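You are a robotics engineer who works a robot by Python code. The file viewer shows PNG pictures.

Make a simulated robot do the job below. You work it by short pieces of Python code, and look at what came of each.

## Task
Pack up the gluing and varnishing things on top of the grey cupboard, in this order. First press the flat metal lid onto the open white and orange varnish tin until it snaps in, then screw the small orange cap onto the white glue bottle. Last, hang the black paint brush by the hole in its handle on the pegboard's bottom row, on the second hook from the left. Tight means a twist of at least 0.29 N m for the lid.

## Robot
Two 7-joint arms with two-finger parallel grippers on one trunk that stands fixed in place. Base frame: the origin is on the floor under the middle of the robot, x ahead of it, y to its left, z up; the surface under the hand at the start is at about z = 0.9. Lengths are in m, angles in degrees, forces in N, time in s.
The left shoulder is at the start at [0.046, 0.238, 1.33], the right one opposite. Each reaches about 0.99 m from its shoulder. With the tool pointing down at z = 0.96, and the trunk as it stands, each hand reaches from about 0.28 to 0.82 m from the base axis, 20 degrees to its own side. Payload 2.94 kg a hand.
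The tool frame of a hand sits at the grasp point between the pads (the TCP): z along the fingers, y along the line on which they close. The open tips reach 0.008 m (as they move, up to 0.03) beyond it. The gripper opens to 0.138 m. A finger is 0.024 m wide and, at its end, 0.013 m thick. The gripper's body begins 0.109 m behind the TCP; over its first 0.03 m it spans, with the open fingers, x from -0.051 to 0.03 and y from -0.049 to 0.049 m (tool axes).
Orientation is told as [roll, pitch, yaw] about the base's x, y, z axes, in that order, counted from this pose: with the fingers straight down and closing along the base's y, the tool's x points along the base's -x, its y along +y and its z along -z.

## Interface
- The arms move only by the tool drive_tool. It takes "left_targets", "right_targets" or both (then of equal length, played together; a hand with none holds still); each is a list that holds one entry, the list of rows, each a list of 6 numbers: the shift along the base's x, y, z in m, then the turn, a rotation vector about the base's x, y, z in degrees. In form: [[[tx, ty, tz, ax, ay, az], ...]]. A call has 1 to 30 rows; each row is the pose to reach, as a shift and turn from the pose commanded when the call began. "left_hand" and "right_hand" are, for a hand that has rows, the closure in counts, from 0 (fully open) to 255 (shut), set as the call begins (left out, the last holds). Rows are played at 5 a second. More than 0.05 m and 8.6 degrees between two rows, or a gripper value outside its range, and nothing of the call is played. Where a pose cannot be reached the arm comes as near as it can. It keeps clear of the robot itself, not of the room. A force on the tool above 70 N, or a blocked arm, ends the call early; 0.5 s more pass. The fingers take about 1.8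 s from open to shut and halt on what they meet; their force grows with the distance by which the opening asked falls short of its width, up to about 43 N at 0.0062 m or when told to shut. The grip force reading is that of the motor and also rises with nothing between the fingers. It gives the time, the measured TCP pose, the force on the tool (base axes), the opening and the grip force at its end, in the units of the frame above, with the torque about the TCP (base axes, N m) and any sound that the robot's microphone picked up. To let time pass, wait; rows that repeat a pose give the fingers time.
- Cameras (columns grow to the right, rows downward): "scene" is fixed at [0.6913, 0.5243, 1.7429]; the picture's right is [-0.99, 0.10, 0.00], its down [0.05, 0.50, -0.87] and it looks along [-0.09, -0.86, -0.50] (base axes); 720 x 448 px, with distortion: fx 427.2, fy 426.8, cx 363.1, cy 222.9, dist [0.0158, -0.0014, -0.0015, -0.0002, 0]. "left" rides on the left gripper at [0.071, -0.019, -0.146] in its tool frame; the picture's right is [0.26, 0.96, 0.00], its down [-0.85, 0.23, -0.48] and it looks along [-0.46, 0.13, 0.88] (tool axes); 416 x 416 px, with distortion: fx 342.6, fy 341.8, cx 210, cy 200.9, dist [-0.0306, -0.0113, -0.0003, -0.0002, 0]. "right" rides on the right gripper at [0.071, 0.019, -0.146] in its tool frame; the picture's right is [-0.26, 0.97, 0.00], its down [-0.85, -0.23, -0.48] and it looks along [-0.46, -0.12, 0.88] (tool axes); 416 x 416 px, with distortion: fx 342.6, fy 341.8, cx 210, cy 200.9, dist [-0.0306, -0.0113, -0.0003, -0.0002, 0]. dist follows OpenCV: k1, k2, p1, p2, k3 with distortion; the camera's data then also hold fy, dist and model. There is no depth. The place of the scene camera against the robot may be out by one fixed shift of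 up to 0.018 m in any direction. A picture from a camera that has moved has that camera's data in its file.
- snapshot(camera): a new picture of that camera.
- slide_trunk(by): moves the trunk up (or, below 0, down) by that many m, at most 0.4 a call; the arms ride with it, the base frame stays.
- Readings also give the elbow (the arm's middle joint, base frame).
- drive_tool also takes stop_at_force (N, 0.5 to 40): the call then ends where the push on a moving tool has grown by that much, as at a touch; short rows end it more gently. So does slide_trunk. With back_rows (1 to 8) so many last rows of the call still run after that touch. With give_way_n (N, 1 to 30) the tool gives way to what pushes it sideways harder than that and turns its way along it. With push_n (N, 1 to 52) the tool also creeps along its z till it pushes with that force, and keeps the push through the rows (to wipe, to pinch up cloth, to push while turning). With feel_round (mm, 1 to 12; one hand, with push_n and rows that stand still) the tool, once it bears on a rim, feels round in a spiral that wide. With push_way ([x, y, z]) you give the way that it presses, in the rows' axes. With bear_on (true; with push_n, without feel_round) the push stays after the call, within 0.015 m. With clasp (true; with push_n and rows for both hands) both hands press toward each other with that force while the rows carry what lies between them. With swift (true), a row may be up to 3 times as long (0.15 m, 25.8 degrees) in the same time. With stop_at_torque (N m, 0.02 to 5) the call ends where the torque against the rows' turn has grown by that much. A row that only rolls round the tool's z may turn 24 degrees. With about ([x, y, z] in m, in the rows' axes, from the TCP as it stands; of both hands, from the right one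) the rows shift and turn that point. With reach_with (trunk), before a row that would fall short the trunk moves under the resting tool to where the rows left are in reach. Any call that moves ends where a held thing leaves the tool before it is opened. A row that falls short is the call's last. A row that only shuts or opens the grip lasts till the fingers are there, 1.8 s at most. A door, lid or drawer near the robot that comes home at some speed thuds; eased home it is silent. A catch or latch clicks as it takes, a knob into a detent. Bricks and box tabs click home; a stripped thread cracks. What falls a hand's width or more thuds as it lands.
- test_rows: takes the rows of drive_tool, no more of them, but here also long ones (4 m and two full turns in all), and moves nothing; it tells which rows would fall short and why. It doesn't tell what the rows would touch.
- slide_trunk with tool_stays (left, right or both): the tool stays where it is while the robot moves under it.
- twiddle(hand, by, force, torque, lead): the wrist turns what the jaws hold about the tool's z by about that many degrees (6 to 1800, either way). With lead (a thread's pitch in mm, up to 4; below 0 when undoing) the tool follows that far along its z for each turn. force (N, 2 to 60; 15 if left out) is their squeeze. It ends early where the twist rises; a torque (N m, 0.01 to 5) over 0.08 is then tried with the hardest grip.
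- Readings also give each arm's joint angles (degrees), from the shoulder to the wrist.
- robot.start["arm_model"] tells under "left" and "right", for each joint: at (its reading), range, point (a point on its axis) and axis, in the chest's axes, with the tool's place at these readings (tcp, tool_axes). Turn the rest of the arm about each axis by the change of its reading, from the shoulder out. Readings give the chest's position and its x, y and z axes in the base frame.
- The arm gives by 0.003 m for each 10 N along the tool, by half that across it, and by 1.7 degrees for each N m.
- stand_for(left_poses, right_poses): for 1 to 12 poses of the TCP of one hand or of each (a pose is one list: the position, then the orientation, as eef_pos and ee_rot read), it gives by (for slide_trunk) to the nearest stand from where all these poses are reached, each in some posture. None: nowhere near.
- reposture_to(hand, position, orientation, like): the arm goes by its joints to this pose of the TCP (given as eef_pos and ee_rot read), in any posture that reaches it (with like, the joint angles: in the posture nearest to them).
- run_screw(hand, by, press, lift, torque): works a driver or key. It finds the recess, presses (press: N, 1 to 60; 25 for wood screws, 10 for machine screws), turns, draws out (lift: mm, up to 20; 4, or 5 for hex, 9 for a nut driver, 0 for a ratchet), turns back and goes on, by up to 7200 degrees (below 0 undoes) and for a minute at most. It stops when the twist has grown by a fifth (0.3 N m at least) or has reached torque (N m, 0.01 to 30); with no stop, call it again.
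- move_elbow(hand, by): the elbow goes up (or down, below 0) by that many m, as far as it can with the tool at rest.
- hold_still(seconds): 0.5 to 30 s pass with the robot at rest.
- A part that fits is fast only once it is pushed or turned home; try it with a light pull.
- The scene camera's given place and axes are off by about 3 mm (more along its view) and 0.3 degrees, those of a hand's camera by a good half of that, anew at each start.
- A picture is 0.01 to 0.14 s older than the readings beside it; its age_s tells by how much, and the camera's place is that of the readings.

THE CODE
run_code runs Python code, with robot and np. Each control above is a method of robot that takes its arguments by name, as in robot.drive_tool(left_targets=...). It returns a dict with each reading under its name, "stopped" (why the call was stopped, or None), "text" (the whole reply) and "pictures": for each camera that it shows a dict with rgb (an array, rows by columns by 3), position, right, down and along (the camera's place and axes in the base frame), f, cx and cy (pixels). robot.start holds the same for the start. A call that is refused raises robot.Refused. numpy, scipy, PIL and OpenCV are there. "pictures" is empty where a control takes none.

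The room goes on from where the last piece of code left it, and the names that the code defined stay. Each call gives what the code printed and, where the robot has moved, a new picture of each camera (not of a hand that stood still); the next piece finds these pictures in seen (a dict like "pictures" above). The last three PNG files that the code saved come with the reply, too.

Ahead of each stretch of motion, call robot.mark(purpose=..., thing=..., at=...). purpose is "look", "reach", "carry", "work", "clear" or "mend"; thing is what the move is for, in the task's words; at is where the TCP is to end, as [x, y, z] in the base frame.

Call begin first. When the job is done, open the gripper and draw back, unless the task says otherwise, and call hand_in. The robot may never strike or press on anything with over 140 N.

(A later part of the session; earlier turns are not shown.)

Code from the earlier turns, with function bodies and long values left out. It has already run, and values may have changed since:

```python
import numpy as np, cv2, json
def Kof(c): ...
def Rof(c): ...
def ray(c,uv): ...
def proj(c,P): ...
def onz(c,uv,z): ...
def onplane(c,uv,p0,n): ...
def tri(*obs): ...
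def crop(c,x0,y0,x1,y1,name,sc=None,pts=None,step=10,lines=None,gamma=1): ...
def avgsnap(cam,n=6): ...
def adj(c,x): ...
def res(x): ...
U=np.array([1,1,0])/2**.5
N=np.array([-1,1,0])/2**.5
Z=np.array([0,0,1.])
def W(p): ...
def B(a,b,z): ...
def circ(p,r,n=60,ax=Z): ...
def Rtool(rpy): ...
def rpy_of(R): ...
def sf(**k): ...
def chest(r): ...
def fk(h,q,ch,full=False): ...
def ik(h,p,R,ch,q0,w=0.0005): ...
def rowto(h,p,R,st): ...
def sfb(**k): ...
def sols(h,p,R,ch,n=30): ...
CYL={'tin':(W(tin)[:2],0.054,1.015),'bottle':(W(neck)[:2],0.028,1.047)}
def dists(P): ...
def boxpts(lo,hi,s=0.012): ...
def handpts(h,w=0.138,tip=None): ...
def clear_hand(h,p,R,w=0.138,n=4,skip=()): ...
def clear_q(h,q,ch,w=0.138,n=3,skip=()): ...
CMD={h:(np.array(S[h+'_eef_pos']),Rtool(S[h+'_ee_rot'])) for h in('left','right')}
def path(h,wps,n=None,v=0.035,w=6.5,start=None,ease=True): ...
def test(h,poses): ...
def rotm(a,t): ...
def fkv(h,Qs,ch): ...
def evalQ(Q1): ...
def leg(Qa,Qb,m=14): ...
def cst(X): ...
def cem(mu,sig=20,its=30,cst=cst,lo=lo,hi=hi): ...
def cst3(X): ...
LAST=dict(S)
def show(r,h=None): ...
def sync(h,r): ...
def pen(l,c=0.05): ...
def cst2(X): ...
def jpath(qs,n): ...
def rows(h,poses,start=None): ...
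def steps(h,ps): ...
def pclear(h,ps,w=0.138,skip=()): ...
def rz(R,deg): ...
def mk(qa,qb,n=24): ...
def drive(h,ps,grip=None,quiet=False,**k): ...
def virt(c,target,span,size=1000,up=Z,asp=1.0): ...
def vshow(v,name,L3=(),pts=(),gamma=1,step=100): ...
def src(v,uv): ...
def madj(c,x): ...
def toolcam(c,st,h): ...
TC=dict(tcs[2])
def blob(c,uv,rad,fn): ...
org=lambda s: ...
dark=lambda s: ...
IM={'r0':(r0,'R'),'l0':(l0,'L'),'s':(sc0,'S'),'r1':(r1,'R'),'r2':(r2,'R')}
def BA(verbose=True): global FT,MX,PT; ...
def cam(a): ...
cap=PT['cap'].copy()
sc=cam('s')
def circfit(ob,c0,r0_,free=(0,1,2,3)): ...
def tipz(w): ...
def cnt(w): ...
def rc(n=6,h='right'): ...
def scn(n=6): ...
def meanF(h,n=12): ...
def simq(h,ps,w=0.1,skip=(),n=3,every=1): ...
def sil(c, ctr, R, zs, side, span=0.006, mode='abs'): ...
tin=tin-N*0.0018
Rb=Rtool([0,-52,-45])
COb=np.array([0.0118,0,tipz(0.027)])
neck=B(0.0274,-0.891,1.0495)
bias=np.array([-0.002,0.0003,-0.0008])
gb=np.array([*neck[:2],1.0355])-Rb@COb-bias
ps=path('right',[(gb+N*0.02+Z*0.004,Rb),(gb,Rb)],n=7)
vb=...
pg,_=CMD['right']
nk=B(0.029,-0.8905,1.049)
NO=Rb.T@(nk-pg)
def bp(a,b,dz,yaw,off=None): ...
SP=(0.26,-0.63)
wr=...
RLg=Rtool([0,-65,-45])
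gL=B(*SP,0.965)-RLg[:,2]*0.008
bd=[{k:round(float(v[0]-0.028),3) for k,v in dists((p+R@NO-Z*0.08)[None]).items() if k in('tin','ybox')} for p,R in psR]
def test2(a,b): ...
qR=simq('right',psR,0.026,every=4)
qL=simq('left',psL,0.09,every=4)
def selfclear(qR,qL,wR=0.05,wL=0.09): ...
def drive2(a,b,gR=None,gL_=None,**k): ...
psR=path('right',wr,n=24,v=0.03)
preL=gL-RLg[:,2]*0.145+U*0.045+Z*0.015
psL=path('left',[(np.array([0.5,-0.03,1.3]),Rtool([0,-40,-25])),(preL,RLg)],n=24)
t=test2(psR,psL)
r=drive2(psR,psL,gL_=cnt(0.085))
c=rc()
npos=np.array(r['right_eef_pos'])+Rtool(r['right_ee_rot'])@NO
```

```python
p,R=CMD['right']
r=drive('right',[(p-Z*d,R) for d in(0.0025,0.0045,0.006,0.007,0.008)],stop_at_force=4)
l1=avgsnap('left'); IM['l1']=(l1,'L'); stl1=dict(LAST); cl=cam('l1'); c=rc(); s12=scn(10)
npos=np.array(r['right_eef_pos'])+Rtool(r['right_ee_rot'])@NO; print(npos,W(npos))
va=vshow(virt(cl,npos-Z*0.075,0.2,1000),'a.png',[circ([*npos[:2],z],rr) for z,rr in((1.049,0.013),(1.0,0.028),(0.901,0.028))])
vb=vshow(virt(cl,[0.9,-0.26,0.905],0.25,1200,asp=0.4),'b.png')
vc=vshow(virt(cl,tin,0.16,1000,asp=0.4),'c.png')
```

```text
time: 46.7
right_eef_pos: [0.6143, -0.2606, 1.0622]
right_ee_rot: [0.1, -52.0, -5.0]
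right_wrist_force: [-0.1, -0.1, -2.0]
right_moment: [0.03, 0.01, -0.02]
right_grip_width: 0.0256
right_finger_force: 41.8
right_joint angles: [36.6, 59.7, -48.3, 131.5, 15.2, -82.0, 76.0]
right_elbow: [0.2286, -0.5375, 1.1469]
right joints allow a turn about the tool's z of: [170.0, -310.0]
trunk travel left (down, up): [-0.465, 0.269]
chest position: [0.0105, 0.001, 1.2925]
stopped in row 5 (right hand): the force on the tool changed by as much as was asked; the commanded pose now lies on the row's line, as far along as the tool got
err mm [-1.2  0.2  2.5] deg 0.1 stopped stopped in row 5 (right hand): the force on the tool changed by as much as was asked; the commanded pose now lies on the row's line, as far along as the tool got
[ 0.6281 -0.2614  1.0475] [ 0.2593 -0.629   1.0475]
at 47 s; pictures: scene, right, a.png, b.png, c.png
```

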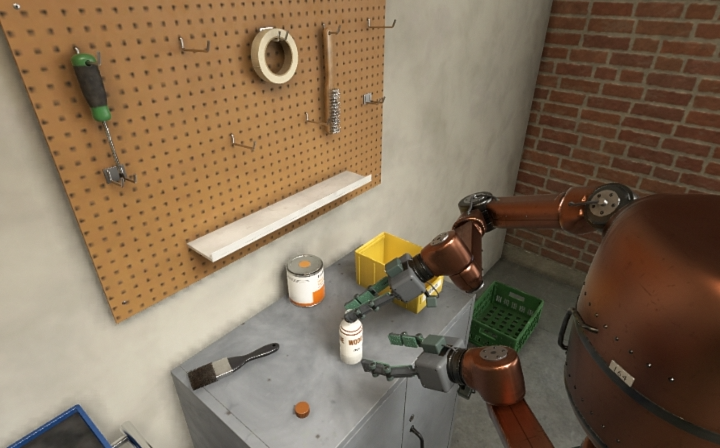

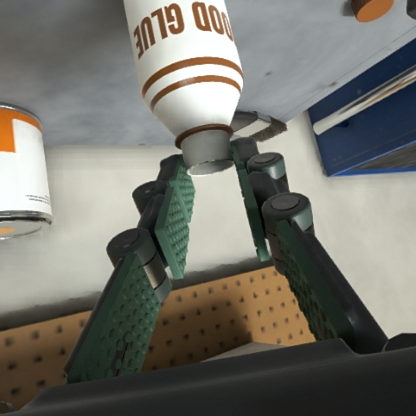

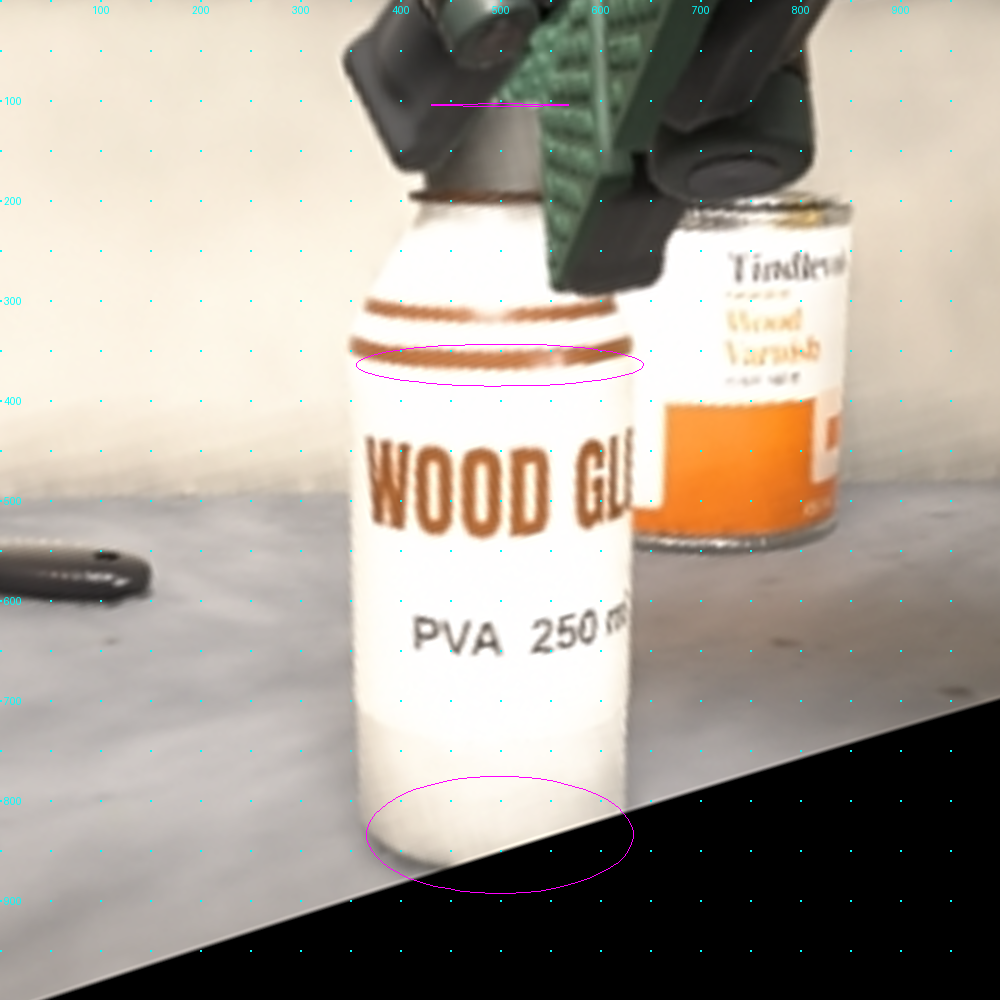

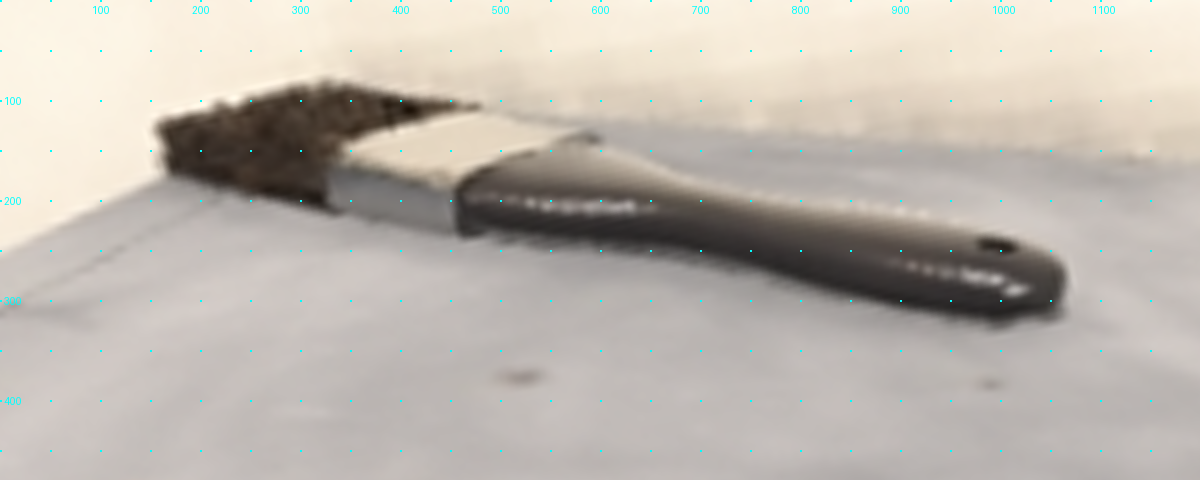

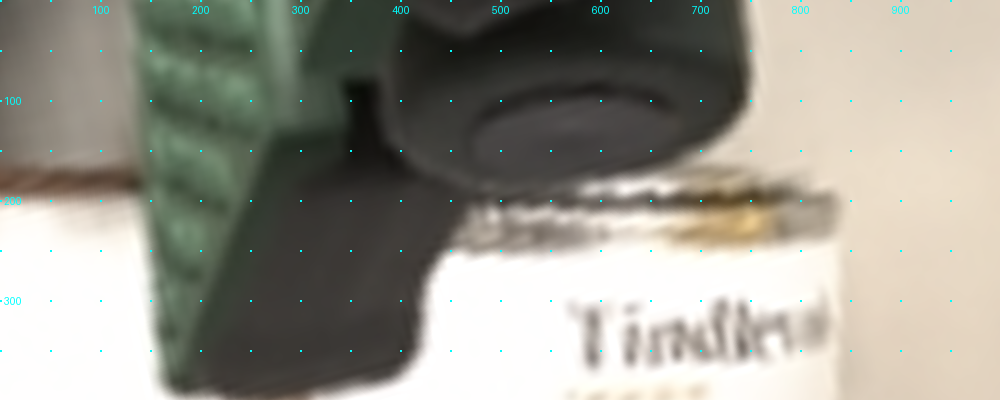

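```python
crop(l1,100,115,160,200,'a.png',step=5,sc=8); crop(l1,265,160,325,245,'b.png',step=5,sc=8)
bot=B(0.260,-0.629,1.049); CYL['bottle']=(W(bot)[:2],0.028,1.005); CYL['neck']=(W(bot)[:2],0.016,1.05)
CMD['right']=(np.array([0.6155,-0.2608,1.062]),Rtool([0,-52,-5]))
p,R=CMD['right']
Rc=Rtool([0,0,0]); gc=np.array([*cap[:2],0.9035+0.0296]); pc=gc+Z*0.045
psR=[(p-Z*0.0007,R),(p-Z*0.0007,R)]+path('right',[(p+Z*0.03,Rtool([0,-47,-5])),((p+pc)/2+Z*0.045,Rtool([0,-24,-2])),(pc,Rc)],n=13)
gL=np.array([*bot[:2],0.962])-RLg[:,2]*0.01
psL=[CMD['left']]*3+path('left',[(gL-RLg[:,2]*0.075+U*0.002,RLg),(gL-np.array([-0.001,0.001,0.002]),RLg)],n=12)
print(steps('right',psR),steps('left',psL),test2(psR,psL))
qR=np.array(LAST['right_joint angles']);qL=np.array(LAST['left_joint angles']);ch=chest(LAST)
for i,(a,b) in enumerate(zip(psR,psL)):
    qR,e,_=ik('right',a[0],a[1],ch,qR); qL,e2,_=ik('left',b[0],b[1],ch,qL)
    print(i,qR.round(0),round(e,1),selfclear(qR,qL),clear_q('right',qR,ch,0.055,2),clear_q('left',qL,ch,0.084,2))
```

```text
{'n': 15, 'len': np.float64(0.268), 'rot': 52, 'maxd': np.float64(0.027), 'maxw': np.float64(4.7)} {'n': 15, 'len': np.float64(0.166), 'rot': 0, 'maxd': np.float64(0.017), 'maxw': np.float64(0.0)} every row is in reach
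0 [ 36.  60. -48. 131.  15. -82.  76.] 0.0 0.046 [(0.01, 'fing', 'neck'), (0.029, 'fing', 'bottle')] [(0.093, 'fing', 'bottle'), (0.095, 'fing', 'neck')]
1 [ 36.  60. -48. 131.  15. -82.  76.] 0.0 0.046 [(0.01, 'fing', 'neck'), (0.029, 'fing', 'bottle')] [(0.093, 'fing', 'bottle'), (0.095, 'fing', 'neck')]
2 [ 39.  60. -47. 132.  20. -84.  75.] 0.0 0.06 [(0.01, 'fing', 'neck'), (0.043, 'fing', 'bottle')] [(0.093, 'fing', 'bottle'), (0.095, 'fing', 'neck')]
3 [ 42.  61. -45. 132.  28. -87.  74.] 0.0 0.073 [(0.017, 'fing', 'neck'), (0.059, 'fing', 'bottle')] [(0.087, 'fing', 'bottle'), (0.091, 'fing', 'neck')]
4 [ 45.  60. -44. 130.  35. -88.  72.] 0.0 0.075 [(0.013, 'fing', 'neck'), (0.057, 'fing', 'bottle')] [(0.077, 'fing', 'bottle'), (0.083, 'fing', 'neck')]
5 [ 49.  57. -45. 125.  41. -90.  70.] 0.0 0.066 [(0.007, 'fing', 'neck'), (0.052, 'fing', 'bottle')] [(0.065, 'fing', 'bottle'), (0.073, 'fing', 'neck')]
6 [ 53.  53. -46. 119.  46. -92.  67.] 0.0 0.049 [(0.008, 'fing', 'neck'), (0.045, 'fing', 'bottle')] [(0.054, 'fing', 'bottle'), (0.064, 'fing', 'neck')]
7 [ 57.  49. -47. 112.  50. -93.  65.] 0.0 0.042 [(0.022, 'fing', 'neck'), (0.041, 'fing', 'bottle')] [(0.045, 'fing', 'bottle'), (0.057, 'fing', 'neck')]
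8 [ 60.  45. -47. 105.  54. -94.  62.] 0.0 0.048 [(0.032, 'fing', 'neck'), (0.046, 'fing', 'bottle')] [(0.038, 'fing', 'bottle'), (0.05, 'fing', 'neck')]
9 [ 63.  42. -48.  98.  57. -95.  59.] 0.0 0.054 [(0.048, 'fing', 'neck'), (0.056, 'fing', 'bottle')] [(0.031, 'fing', 'bottle'), (0.043, 'fing', 'neck')]
10 [ 66.  38. -49.  89.  60. -96.  56.] 0.0 0.065 [(0.065, 'fing', 'neck'), (0.067, 'fing', 'bottle')] [(0.021, 'fing', 'bottle'), (0.033, 'fing', 'neck')]
11 [ 68.  33. -51.  79.  63. -96.  52.] 0.0 0.069 [(0.078, 'fing', 'bottle'), (0.083, 'fing', 'neck')] [(0.013, 'fing', 'bottle'), (0.025, 'fing', 'neck')]
12 [ 72.  28. -52.  68.  65. -95.  47.] 0.0 0.079 [(0.073, 'fing', 'cup'), (0.094, 'fing', 'bottle')] [(0.011, 'fing', 'bottle'), (0.023, 'fing', 'neck')]
13 [ 75.  23. -53.  55.  67. -94.  42.] 0.0 0.083 [(0.056, 'fing', 'cup'), (0.107, 'body', 'neck')] [(0.013, 'fing', 'bottle'), (0.025, 'fing', 'neck')]
14 [ 77.  19. -54.  47.  68. -93.  38.] 0.0 0.086 [(0.048, 'fing', 'cup'), (0.113, 'body', 'neck')] [(0.014, 'fing', 'bottle'), (0.026, 'fing', 'neck')]
at 47 s; pictures: scene, a.png, b.png
```

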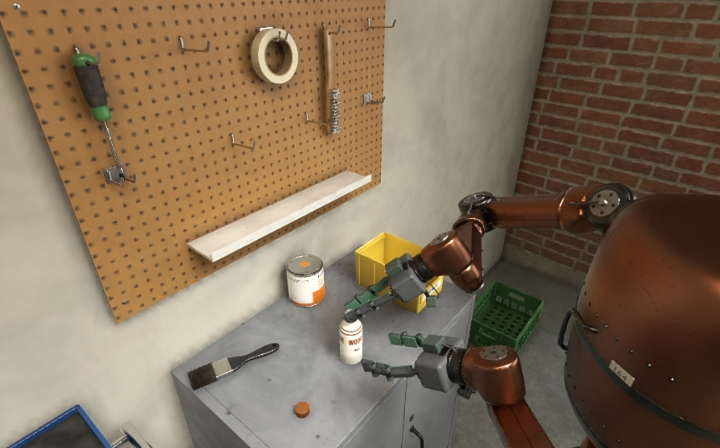

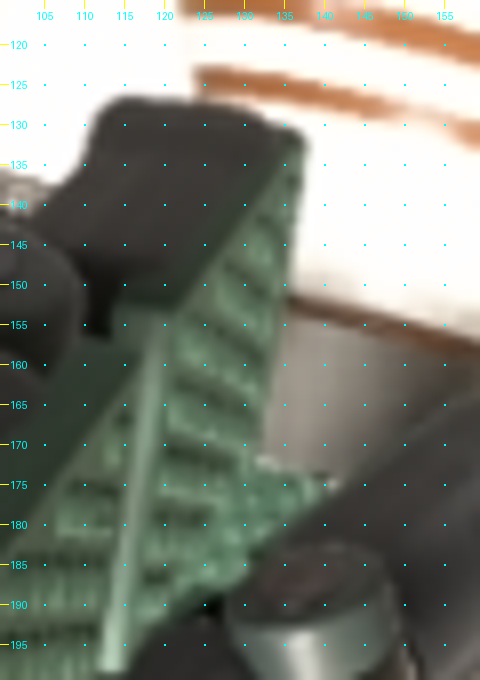

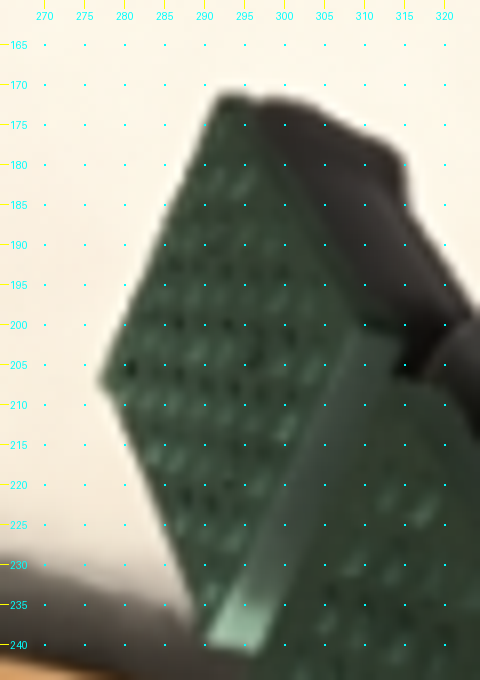

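```python
TL=dict(l1); TL['position']=np.array([0.0712,-0.0191,-0.1457]); 
for a in('right','down','along'): v=TC[a]*np.array([1,-1,1]); TL[a]=-v if a=='right' else v
tl=madj(TL,MX['L'])
for uv in[(138,131.5),(291.7,170.8),(276.3,206.8)]: print(onplane(tl,uv,[0,0,tipz(0.0842)],[0,0,1]))
psR=[(p-Z*0.0007,R),(p-Z*0.0007,R)]+path('right',[(p+Z*0.04,Rtool([0,-47,-5])),((p+pc)/2+Z*0.062,Rtool([0,-24,-2])),(pc,Rc)],n=13)
print(pclear('right',psR[4:],0.055))
robot.mark(purpose='reach',thing='small orange cap',at=gc.tolist())
r=drive2(psR,psL,gR=cnt(0.055))
l2=avgsnap('left'); IM['l2']=(l2,'L'); cl=cam('l2'); r11=avgsnap('right'); IM['r11']=(r11,'R'); c=cam('r11'); st11=dict(LAST)
va=vshow(virt(cl,bot-Z*0.07,0.17,1000),'a.png',[circ([*bot[:2],z],rr) for z,rr in((1.049,0.013),(1.0,0.028),(0.95,0.028))])
vb=vshow(virt(c,cap,0.09,900),'b.png',[circ([*cap[:2],0.917],0.016),circ([*cap[:2],0.901],0.016)])
```

```text
[ 0.01   -0.0413  0.0253]
[0.0102 0.0435 0.0253]
[-0.0134  0.0433  0.0253]
((0.016, 'fing', 'neck'), 2)
time: 51.4
left_eef_pos: [0.6232, -0.2542, 0.966]
left_ee_rot: [0.2, -64.9, -45.2]
left_wrist_force: [0.0, -1.1, 0.5]
left_moment: [0.01, -0.03, -0.03]
left_grip_width: 0.0842
left_finger_force: 0.0
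left_joint angles: [70.9, 16.2, -95.3, 84.1, -8.6, -38.6, 97.3]
left_elbow: [0.3988, 0.2479, 1.1652]
right_eef_pos: [0.7487, -0.1122, 0.978]
right_ee_rot: [-0.1, 0.1, 0.0]
right_wrist_force: [-0.6, 0.4, 0.1]
right_moment: [0.06, 0.02, 0.01]
right_grip_width: 0.0555
right_finger_force: 0.1
right_joint angles: [76.4, 19.4, -53.8, 47.7, 67.7, -93.4, 38.6]
right_elbow: [0.4175, -0.2536, 1.226]
left joints allow a turn about the tool's z of: [350.0, -150.0]
right joints allow a turn about the tool's z of: [140.0, -210.0]
trunk travel left (down, up): [-0.465, 0.269]
chest position: [0.0105, 0.0012, 1.2929]
right err mm [-0.9  0.8 -0.1]
left err mm [-0.   1.3  1.8]
at 51 s; pictures: scene, right, left, a.png, b.png
```

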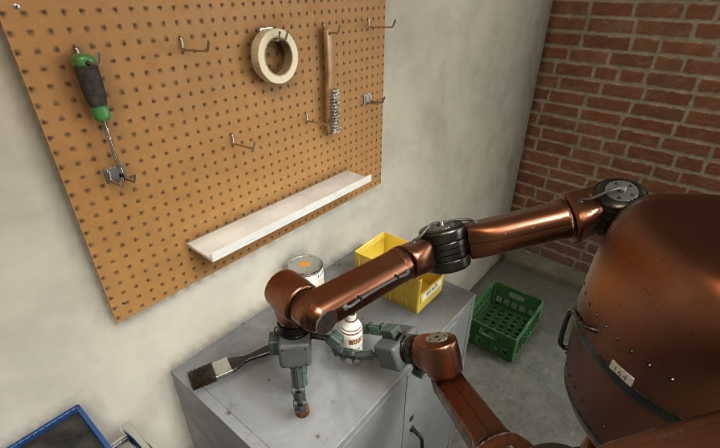

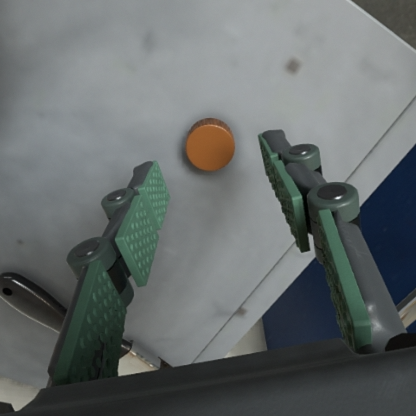

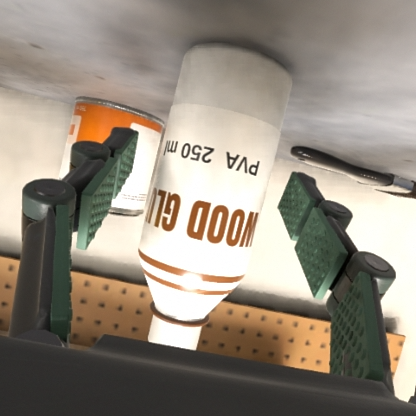

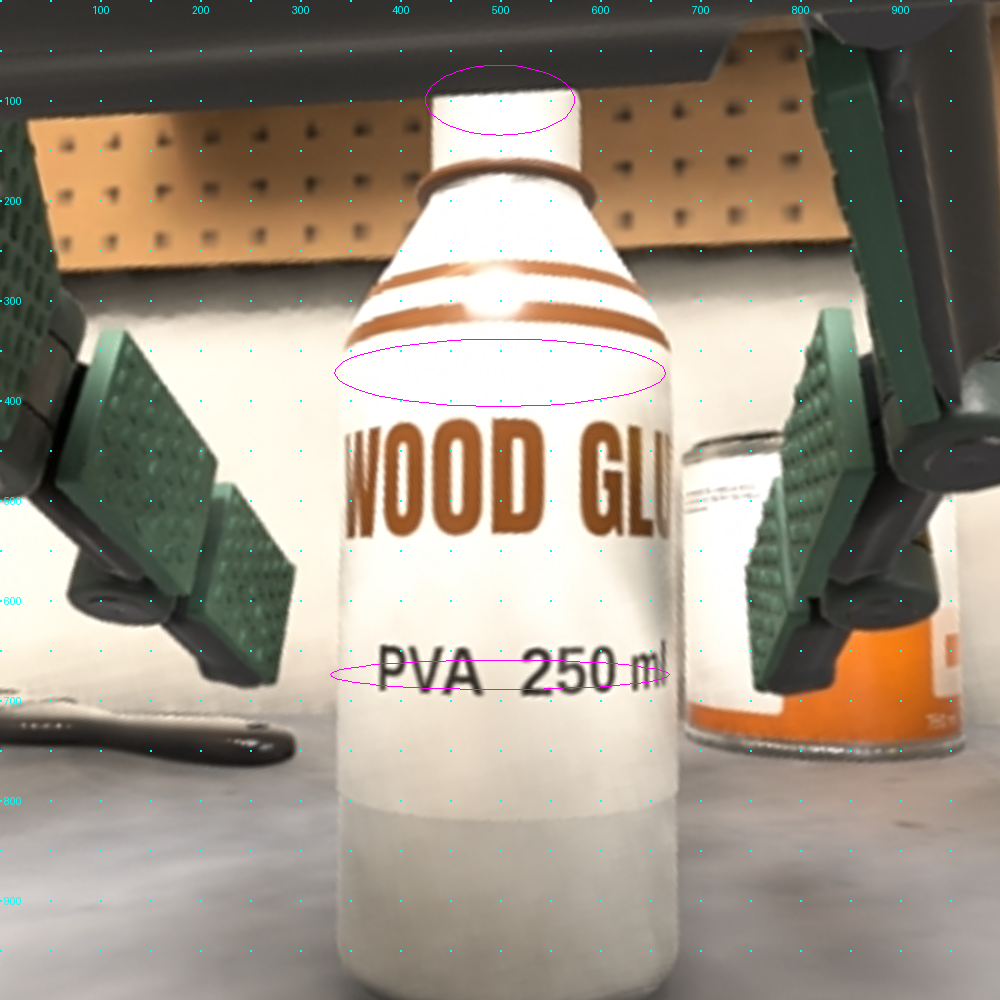

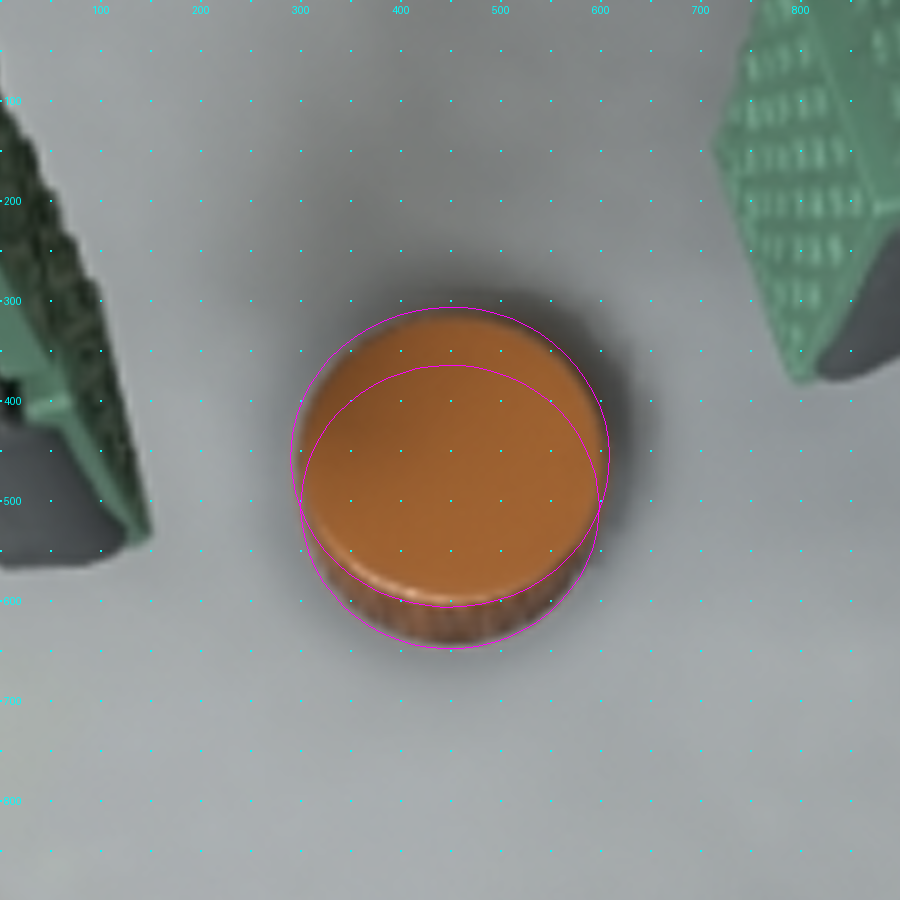

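```python
capm=onz(c,src(vb,(451,459)),0.916); print(capm)
gc=np.array([capm[0]+0.0008,capm[1]-0.0007,0.9035+0.0296])
psR=path('right',[(gc,Rc)],n=6)
r=drive2(psR,[CMD['left']]*6,gR=cnt(0.044),gL_=cnt(0.047))
c=rc()
vb=vshow(virt(c,cap,0.07,900),'a.png',[circ([*r['right_eef_pos'][:2],0.916],0.0156)])
e=np.array(r['right_eef_pos'])-[*capm[:2],gc[2]]; print(e)
if np.linalg.norm(e)<0.002:
    r=drive('right',[CMD['right']],grip=cnt(0.024))
    c=rc(); rcap=c; stcap=dict(LAST)
    vb=vshow(virt(c,cap,0.07,900),'b.png',[circ([*r['right_eef_pos'][:2],0.916],0.0156)])
```

```text
[ 0.7494 -0.1131  0.916 ]
time: 53.5
left_eef_pos: [0.6217, -0.2548, 0.9659]
left_ee_rot: [0.1, -64.9, -45.2]
left_wrist_force: [-0.7, -0.3, 1.2]
left_moment: [0.04, -0.03, -0.06]
left_grip_width: 0.0538
left_finger_force: 41.0
left_joint angles: [70.8, 16.2, -95.3, 84.1, -8.6, -38.6, 97.3]
left_elbow: [0.3988, 0.2479, 1.1652]
right_eef_pos: [0.7494, -0.1118, 0.9336]
right_ee_rot: [-0.1, 0.1, 0.0]
right_wrist_force: [-0.1, 1.1, -0.1]
right_moment: [0.0, 0.0, -0.02]
right_grip_width: 0.044
right_finger_force: 0.1
right_joint angles: [74.6, 16.5, -55.0, 42.4, 66.3, -89.0, 36.1]
right_elbow: [0.4134, -0.2398, 1.2098]
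left joints allow a turn about the tool's z of: [350.0, -150.0]
right joints allow a turn about the tool's z of: [140.0, -210.0]
trunk travel left (down, up): [-0.465, 0.269]
chest position: [0.0103, 0.0011, 1.2929]
right err mm [-0.8  2.   0.5]
left err mm [-1.5  0.7  1.7]
[0.     0.0013 0.0005]
time: 54.8
right_eef_pos: [0.7499, -0.1122, 0.9338]
right_ee_rot: [-0.1, 0.1, 0.0]
right_wrist_force: [1.0, -0.1, -0.1]
right_mean force: [0.19, -0.05, 0.06]
right_moment: [-0.02, -0.06, 0.01]
right_grip_width: 0.031
right_finger_force: 40.4
right_joint angles: [74.7, 16.4, -55.0, 42.0, 66.3, -88.9, 35.8]
right_elbow: [0.4158, -0.2422, 1.2121]
right joints allow a turn about the tool's z of: [140.0, -210.0]
trunk travel left (down, up): [-0.465, 0.269]
chest position: [0.0103, 0.0011, 1.2929]
err mm [-0.3  1.6  0.7] deg 0.14 stopped None
at 55 s; pictures: scene, right, left, a.png, b.png
```

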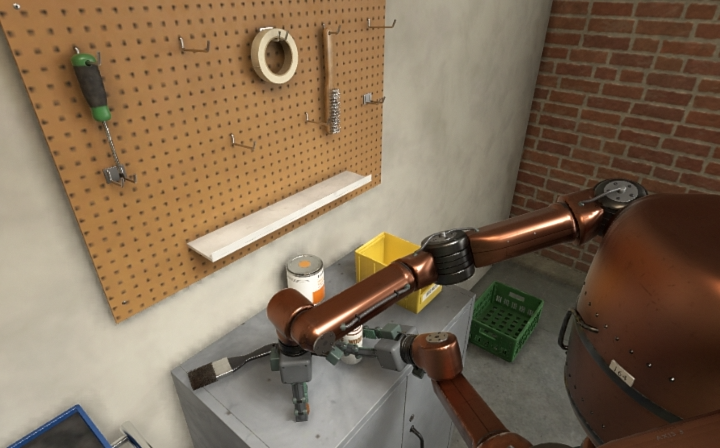

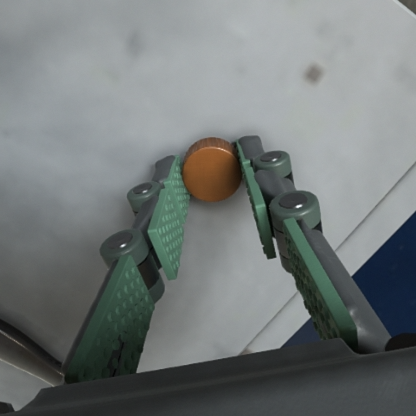

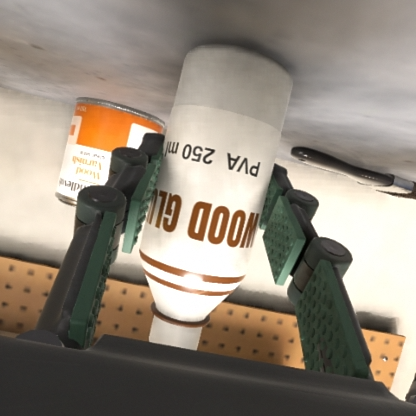

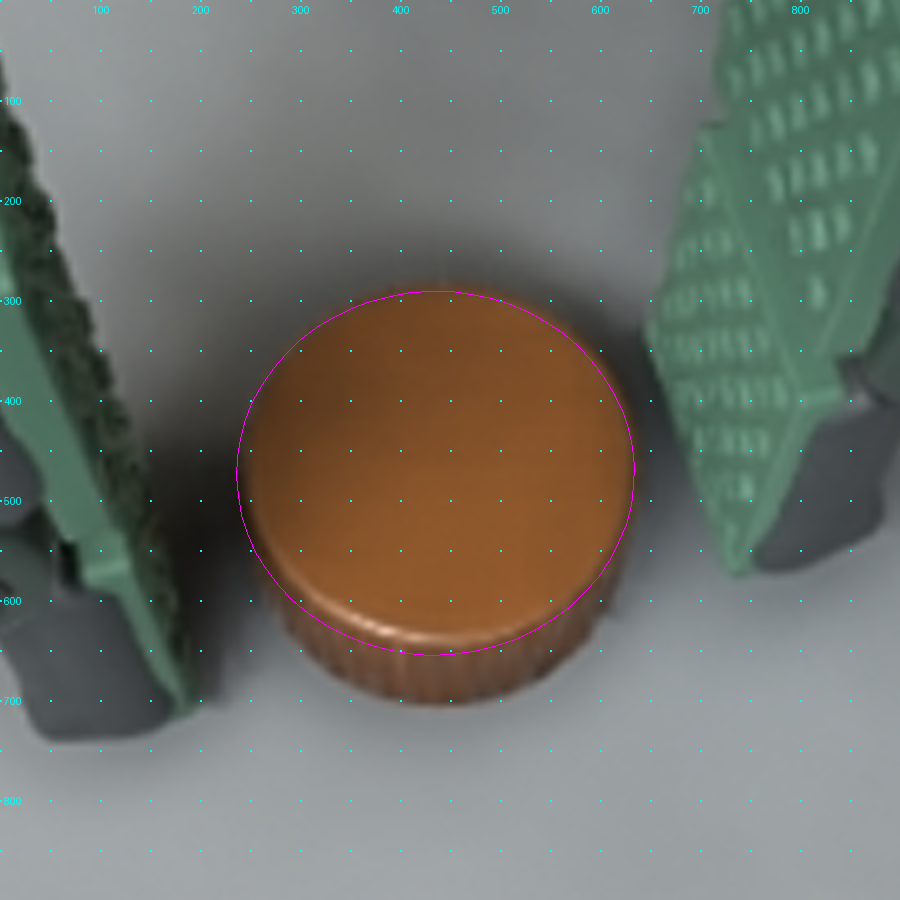

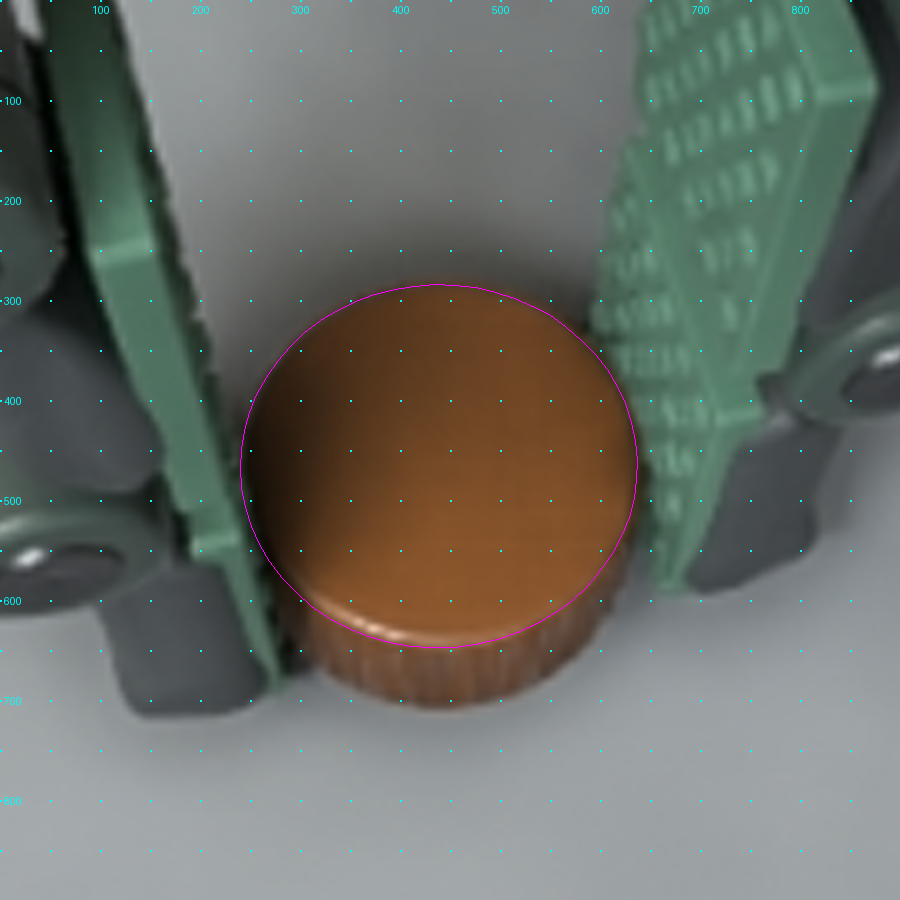

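```python
p,R=CMD['right']; hov=np.array([bot[0]+0.0005,bot[1]-0.0012,1.091])
Y0=170
psR=path('right',[(p+Z*0.04+np.array([-0.004,-0.003,0]),Rtool([0,0,15])),(p*0.6+hov*0.4+Z*0.09,Rtool([0,0,85])),(hov+Z*0.012+(p-hov)*np.array([.05,.05,0]),Rtool([0,0,Y0-10])),(hov,Rtool([0,0,Y0]))],n=23,v=0.04,w=8)
print(steps('right',psR),test('right',psR+[(hov-Z*0.012,Rtool([0,0,Y0-d])) for d in(60,120,180,240,270,300,330)]))
qR=np.array(LAST['right_joint angles']);qL=np.array(LAST['left_joint angles']);ch=chest(LAST)
for i,a in enumerate(psR+[(hov-Z*0.022,Rtool([0,0,Y0-d])) for d in range(0,300,30)]):
    qR,e,_=ik('right',a[0],a[1],ch,qR)
    if i%2==0: print(i,qR.round(0),round(e,1),selfclear(qR,qL,0.031,0.054),clear_q('right',qR,ch,0.031,2))
vshow(virt(cam('r11'),PT['hole'],0.06,800),'a.png',[circ(PT['hole']-Z*0.001,0.004)],gamma=0.6);
```

```text
{'n': 23, 'len': np.float64(0.301), 'rot': 170, 'maxd': np.float64(0.019), 'maxw': np.float64(7.9)} right hand would fall short: row 30 (row 30: joint 3, 7 at its end (1 is at the shoulder); short by 0.001 m and 13.0 degrees; another posture of the arm reaches the last pose; with reach_with the robot looks for a place from which the rows are in reach)
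0 [ 75.  17. -55.  44.  67. -90.  33.] 0.0 0.066 [(0.011, 'fing', 'cup'), (0.105, 'body', 'bottle')]
2 [ 76.  21. -55.  50.  69. -93.  22.] 0.0 0.083 [(0.047, 'fing', 'cup'), (0.113, 'cam', 'neck')]
4 [ 77.  25. -54.  57.  71. -97.   9.] 0.0 0.096 [(0.081, 'fing', 'cup'), (0.117, 'cam', 'neck')]
6 [ 77.  29. -54.  63.  74. -99.  -5.] 0.0 0.099 [(0.112, 'fing', 'cup'), (0.118, 'fing', 'bottle')]
8 [  78.   33.  -53.   68.   76. -102.  -19.] 0.0 0.089 [(0.1, 'fing', 'bottle'), (0.106, 'fing', 'neck')]
10 [  77.   37.  -53.   73.   78. -103.  -33.] 0.0 0.085 [(0.08, 'fing', 'neck'), (0.084, 'fing', 'bottle')]
12 [  77.   40.  -53.   78.   80. -103.  -47.] 0.0 0.078 [(0.056, 'fing', 'neck'), (0.071, 'fing', 'bottle')]
14 [  75.   44.  -52.   83.   82. -104.  -62.] 0.0 0.073 [(0.033, 'fing', 'neck'), (0.064, 'fing', 'bottle')]
16 [  74.   48.  -52.   87.   83. -104.  -77.] 0.0 0.079 [(0.021, 'fing', 'neck'), (0.065, 'fing', 'bottle')]
18 [  73.   51.  -51.   91.   85. -104.  -92.] 0.0 0.083 [(0.023, 'fing', 'neck'), (0.068, 'fing', 'bottle')]
20 [  71.   54.  -51.   95.   86. -104. -108.] 0.0 0.075 [(0.024, 'fing', 'neck'), (0.069, 'fing', 'bottle')]
22 [  70.   55.  -51.   96.   86. -103. -117.] 0.0 0.071 [(0.012, 'fing', 'neck'), (0.057, 'fing', 'bottle')]
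24 [  67.   55.  -51.   96.   83. -102.  -88.] 0.0 0.065 [(-0.001, 'fing', 'neck'), (0.035, 'fing', 'bottle')]
26 [  66.   53.  -48.   96.   82. -103.  -28.] 0.0 0.062 [(-0.001, 'fing', 'neck'), (0.035, 'fing', 'bottle')]
28 [  64.   52.  -45.   96.   80. -106.   32.] 0.0 0.061 [(-0.002, 'fing', 'neck'), (0.035, 'fing', 'bottle')]
30 [  62.   50.  -41.   96.   77. -109.   91.] 0.0 0.065 [(-0.001, 'fing', 'neck'), (0.035, 'fing', 'bottle')]
32 [  60.   47.  -36.   96.   74. -113.  150.] 0.0 0.062 [(-0.001, 'fing', 'neck'), (0.035, 'fing', 'bottle')]
at 55 s; pictures: scene, a.png
```

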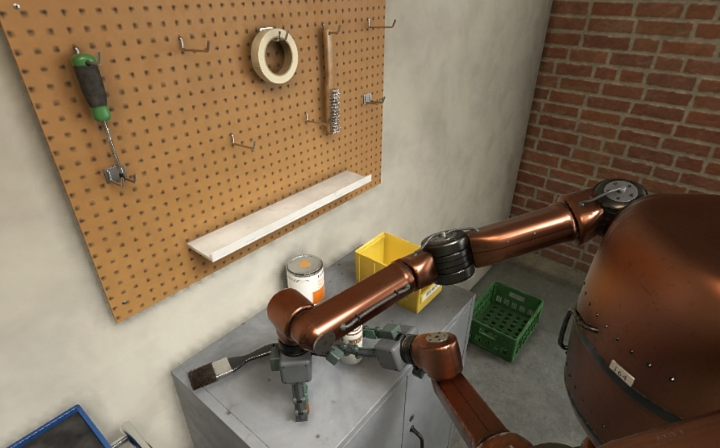

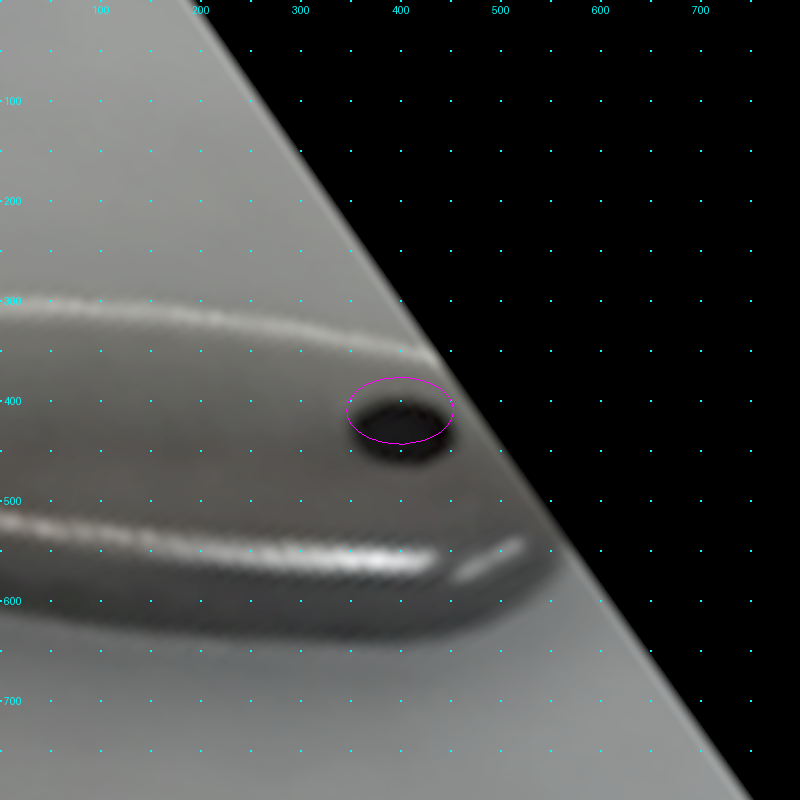

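```python
robot.mark(purpose='carry',thing='small orange cap',at=(hov-Z*0.015).tolist())
r=drive('right',psR)
c=rc(); cl=rc(h='left'); s13=scn(10); pm=np.array(r['right_eef_pos'])
L3=[circ([*bot[:2],z],rr) for z,rr in((1.0315,0.0158),(1.003,0.0275))]+[circ(pm-Z*0.0178,0.0156),circ(pm-Z*0.0335,0.0156)]
va=vshow(virt(c,bot-Z*0.01,0.09,900),'a.png',L3)
vb=vshow(virt(s13,bot,0.12,900),'b.png',L3)
vc=vshow(virt(cl,bot-Z*0.02,0.09,900,asp=0.7),'c.png',L3)
```

```text
time: 59.9
right_eef_pos: [0.6285, -0.2629, 1.0921]
right_ee_rot: [-0.1, -0.1, 170.1]
right_wrist_force: [-0.2, -0.2, -0.4]
right_moment: [0.0, -0.03, 0.0]
right_grip_width: 0.031
right_finger_force: 41.6
right_joint angles: [72.4, 57.2, -54.9, 96.8, 88.2, -99.7, -116.8]
right_elbow: [0.3496, -0.4764, 1.2917]
right joints allow a turn about the tool's z of: [290.0, -50.0]
trunk travel left (down, up): [-0.465, 0.269]
chest position: [0.0107, 0.0004, 1.2925]
err mm [-0.6 -0.8  1.1] deg 0.17 stopped None
at 60 s; pictures: scene, right, a.png, b.png, c.png
```

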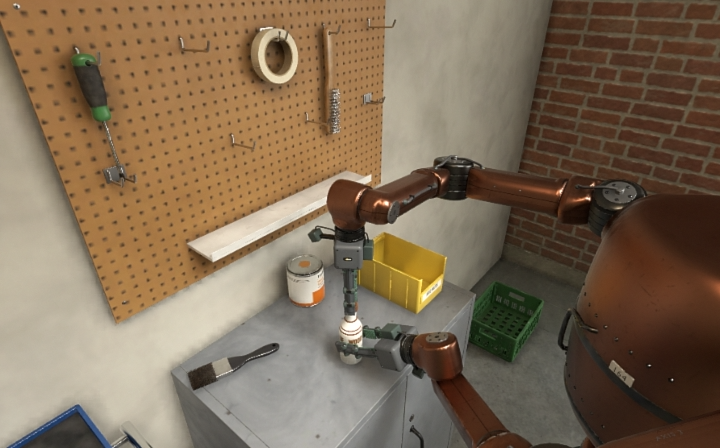

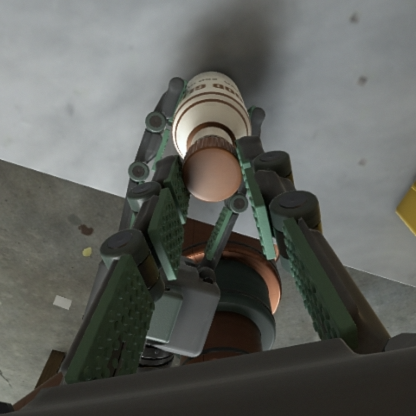

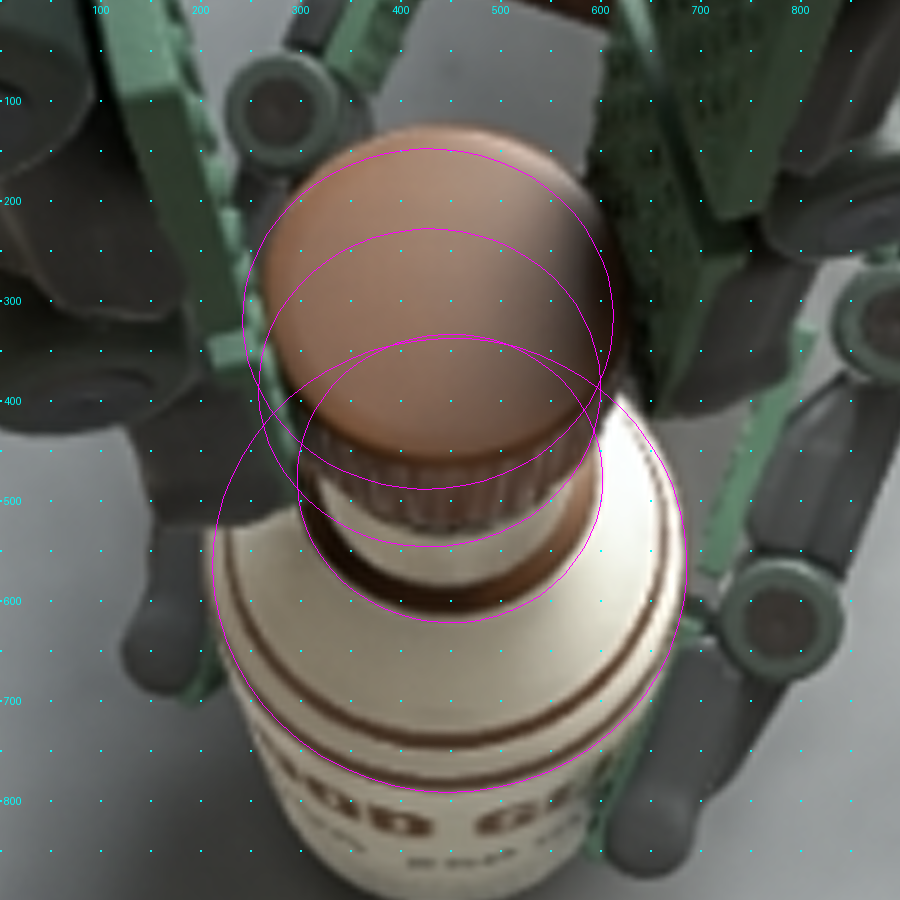

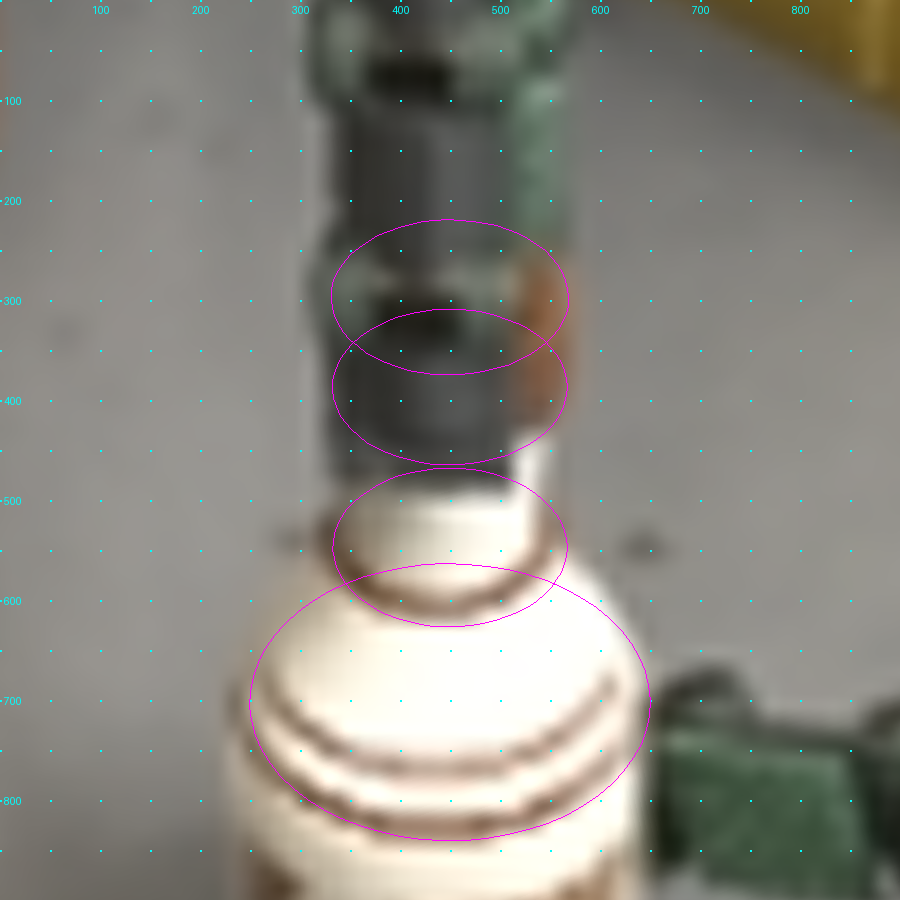

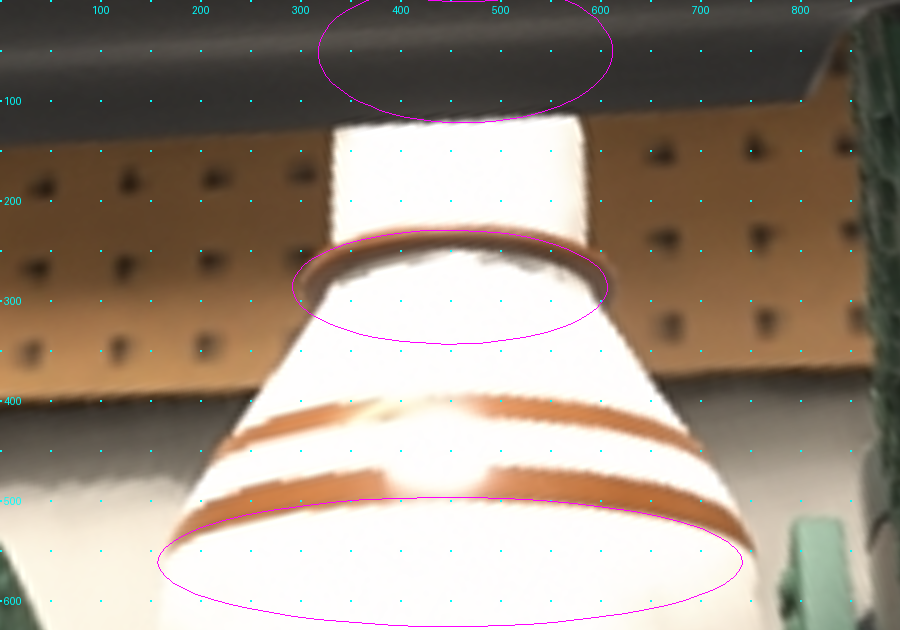

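```python
tc=madj(TC,MX['R']); Rm=Rtool(LAST['right_ee_rot'])
x1,e=circfit([(tc,[src(va,p) for p in[(260,300),(629,295),(445,124),(445,462),(315,172),(575,172)]])],[0,0,0.0178],0.0156,(0,1,3)); print('cap top',x1,e)
x2,e=circfit([(tc,[src(va,p) for p in[(445,535),(330,490),(560,490)]])],[0,0,0.0335],0.0156,(0,1)); print('cap bottom',x2,e)
x3,e=circfit([(tc,[src(va,p) for p in[(446,615),(596,480),(303,510),(350,580),(545,578)]])],[0,0,0.0606],0.0155,(0,1,3)); print('collar',x3,e)
print(Rm@(x3[:3]-x1[:3]),Rm@(x3[:3]-x2[:3])); print(toolcam(avgsnap('right',1),LAST,'right')['position'])
```

```text
cap top [-0.0007  0.      0.0178  0.0156] [ 0.   0.1  0.1 -0.  -0.  -0.1]
cap bottom [0.0003 0.0003 0.0335 0.0156] [-0.3  0.2  0.2]
collar [0.0005 0.0002 0.0606 0.0154] [-0.2 -0.1  0.   0.1  0.2]
[ 0.0011 -0.0003 -0.0428] [ 0.0002  0.0001 -0.0271]
[ 0.0705  0.0174 -0.1463]
at 60 s; pictures: none, as the robot has not moved
```

```python
p,R=CMD['right']; p=p+np.array([0.0006,0,0]); hovc=p.copy()
r=drive('right',[(p-Z*d,R) for d in(0.004,0.008,0.011,0.014,0.016,0.018,0.020,0.022,0.024,0.026)],stop_at_force=5)
c=rc(); cl=rc(h='left'); pm=np.array(r['right_eef_pos']); print(r['left_wrist_force'])
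va=vshow(virt(c,bot-Z*0.01,0.09,700),'a.png')
vc=vshow(virt(cl,bot-Z*0.02,0.09,900,asp=0.7),'c.png')
```

```text
time: 62.5
right_eef_pos: [0.6286, -0.2613, 1.0711]
right_ee_rot: [0.1, 0.0, 170.0]
right_wrist_force: [-0.6, -1.2, 0.8]
right_moment: [-0.06, 0.03, 0.0]
right_grip_width: 0.031
right_finger_force: 41.5
right_joint angles: [70.8, 56.6, -55.7, 96.9, 86.5, -98.3, -116.8]
right_elbow: [0.3466, -0.4786, 1.2805]
right joints allow a turn about the tool's z of: [290.0, -50.0]
trunk travel left (down, up): [-0.464, 0.27]
chest position: [0.0104, 0.0003, 1.2924]
stopped in row 10 (right hand): the force on the tool changed by as much as was asked; the commanded pose now lies on the row's line, as far along as the tool got
err mm [-1.1  0.8  6.1] deg 0.1 stopped stopped in row 10 (right hand): the force on the tool changed by as much as was asked; the commanded pose now lies on the row's line, as far along as the tool got
[-0.7, 1.1, 2.0]
at 62 s; pictures: scene, right, a.png, c.png
```

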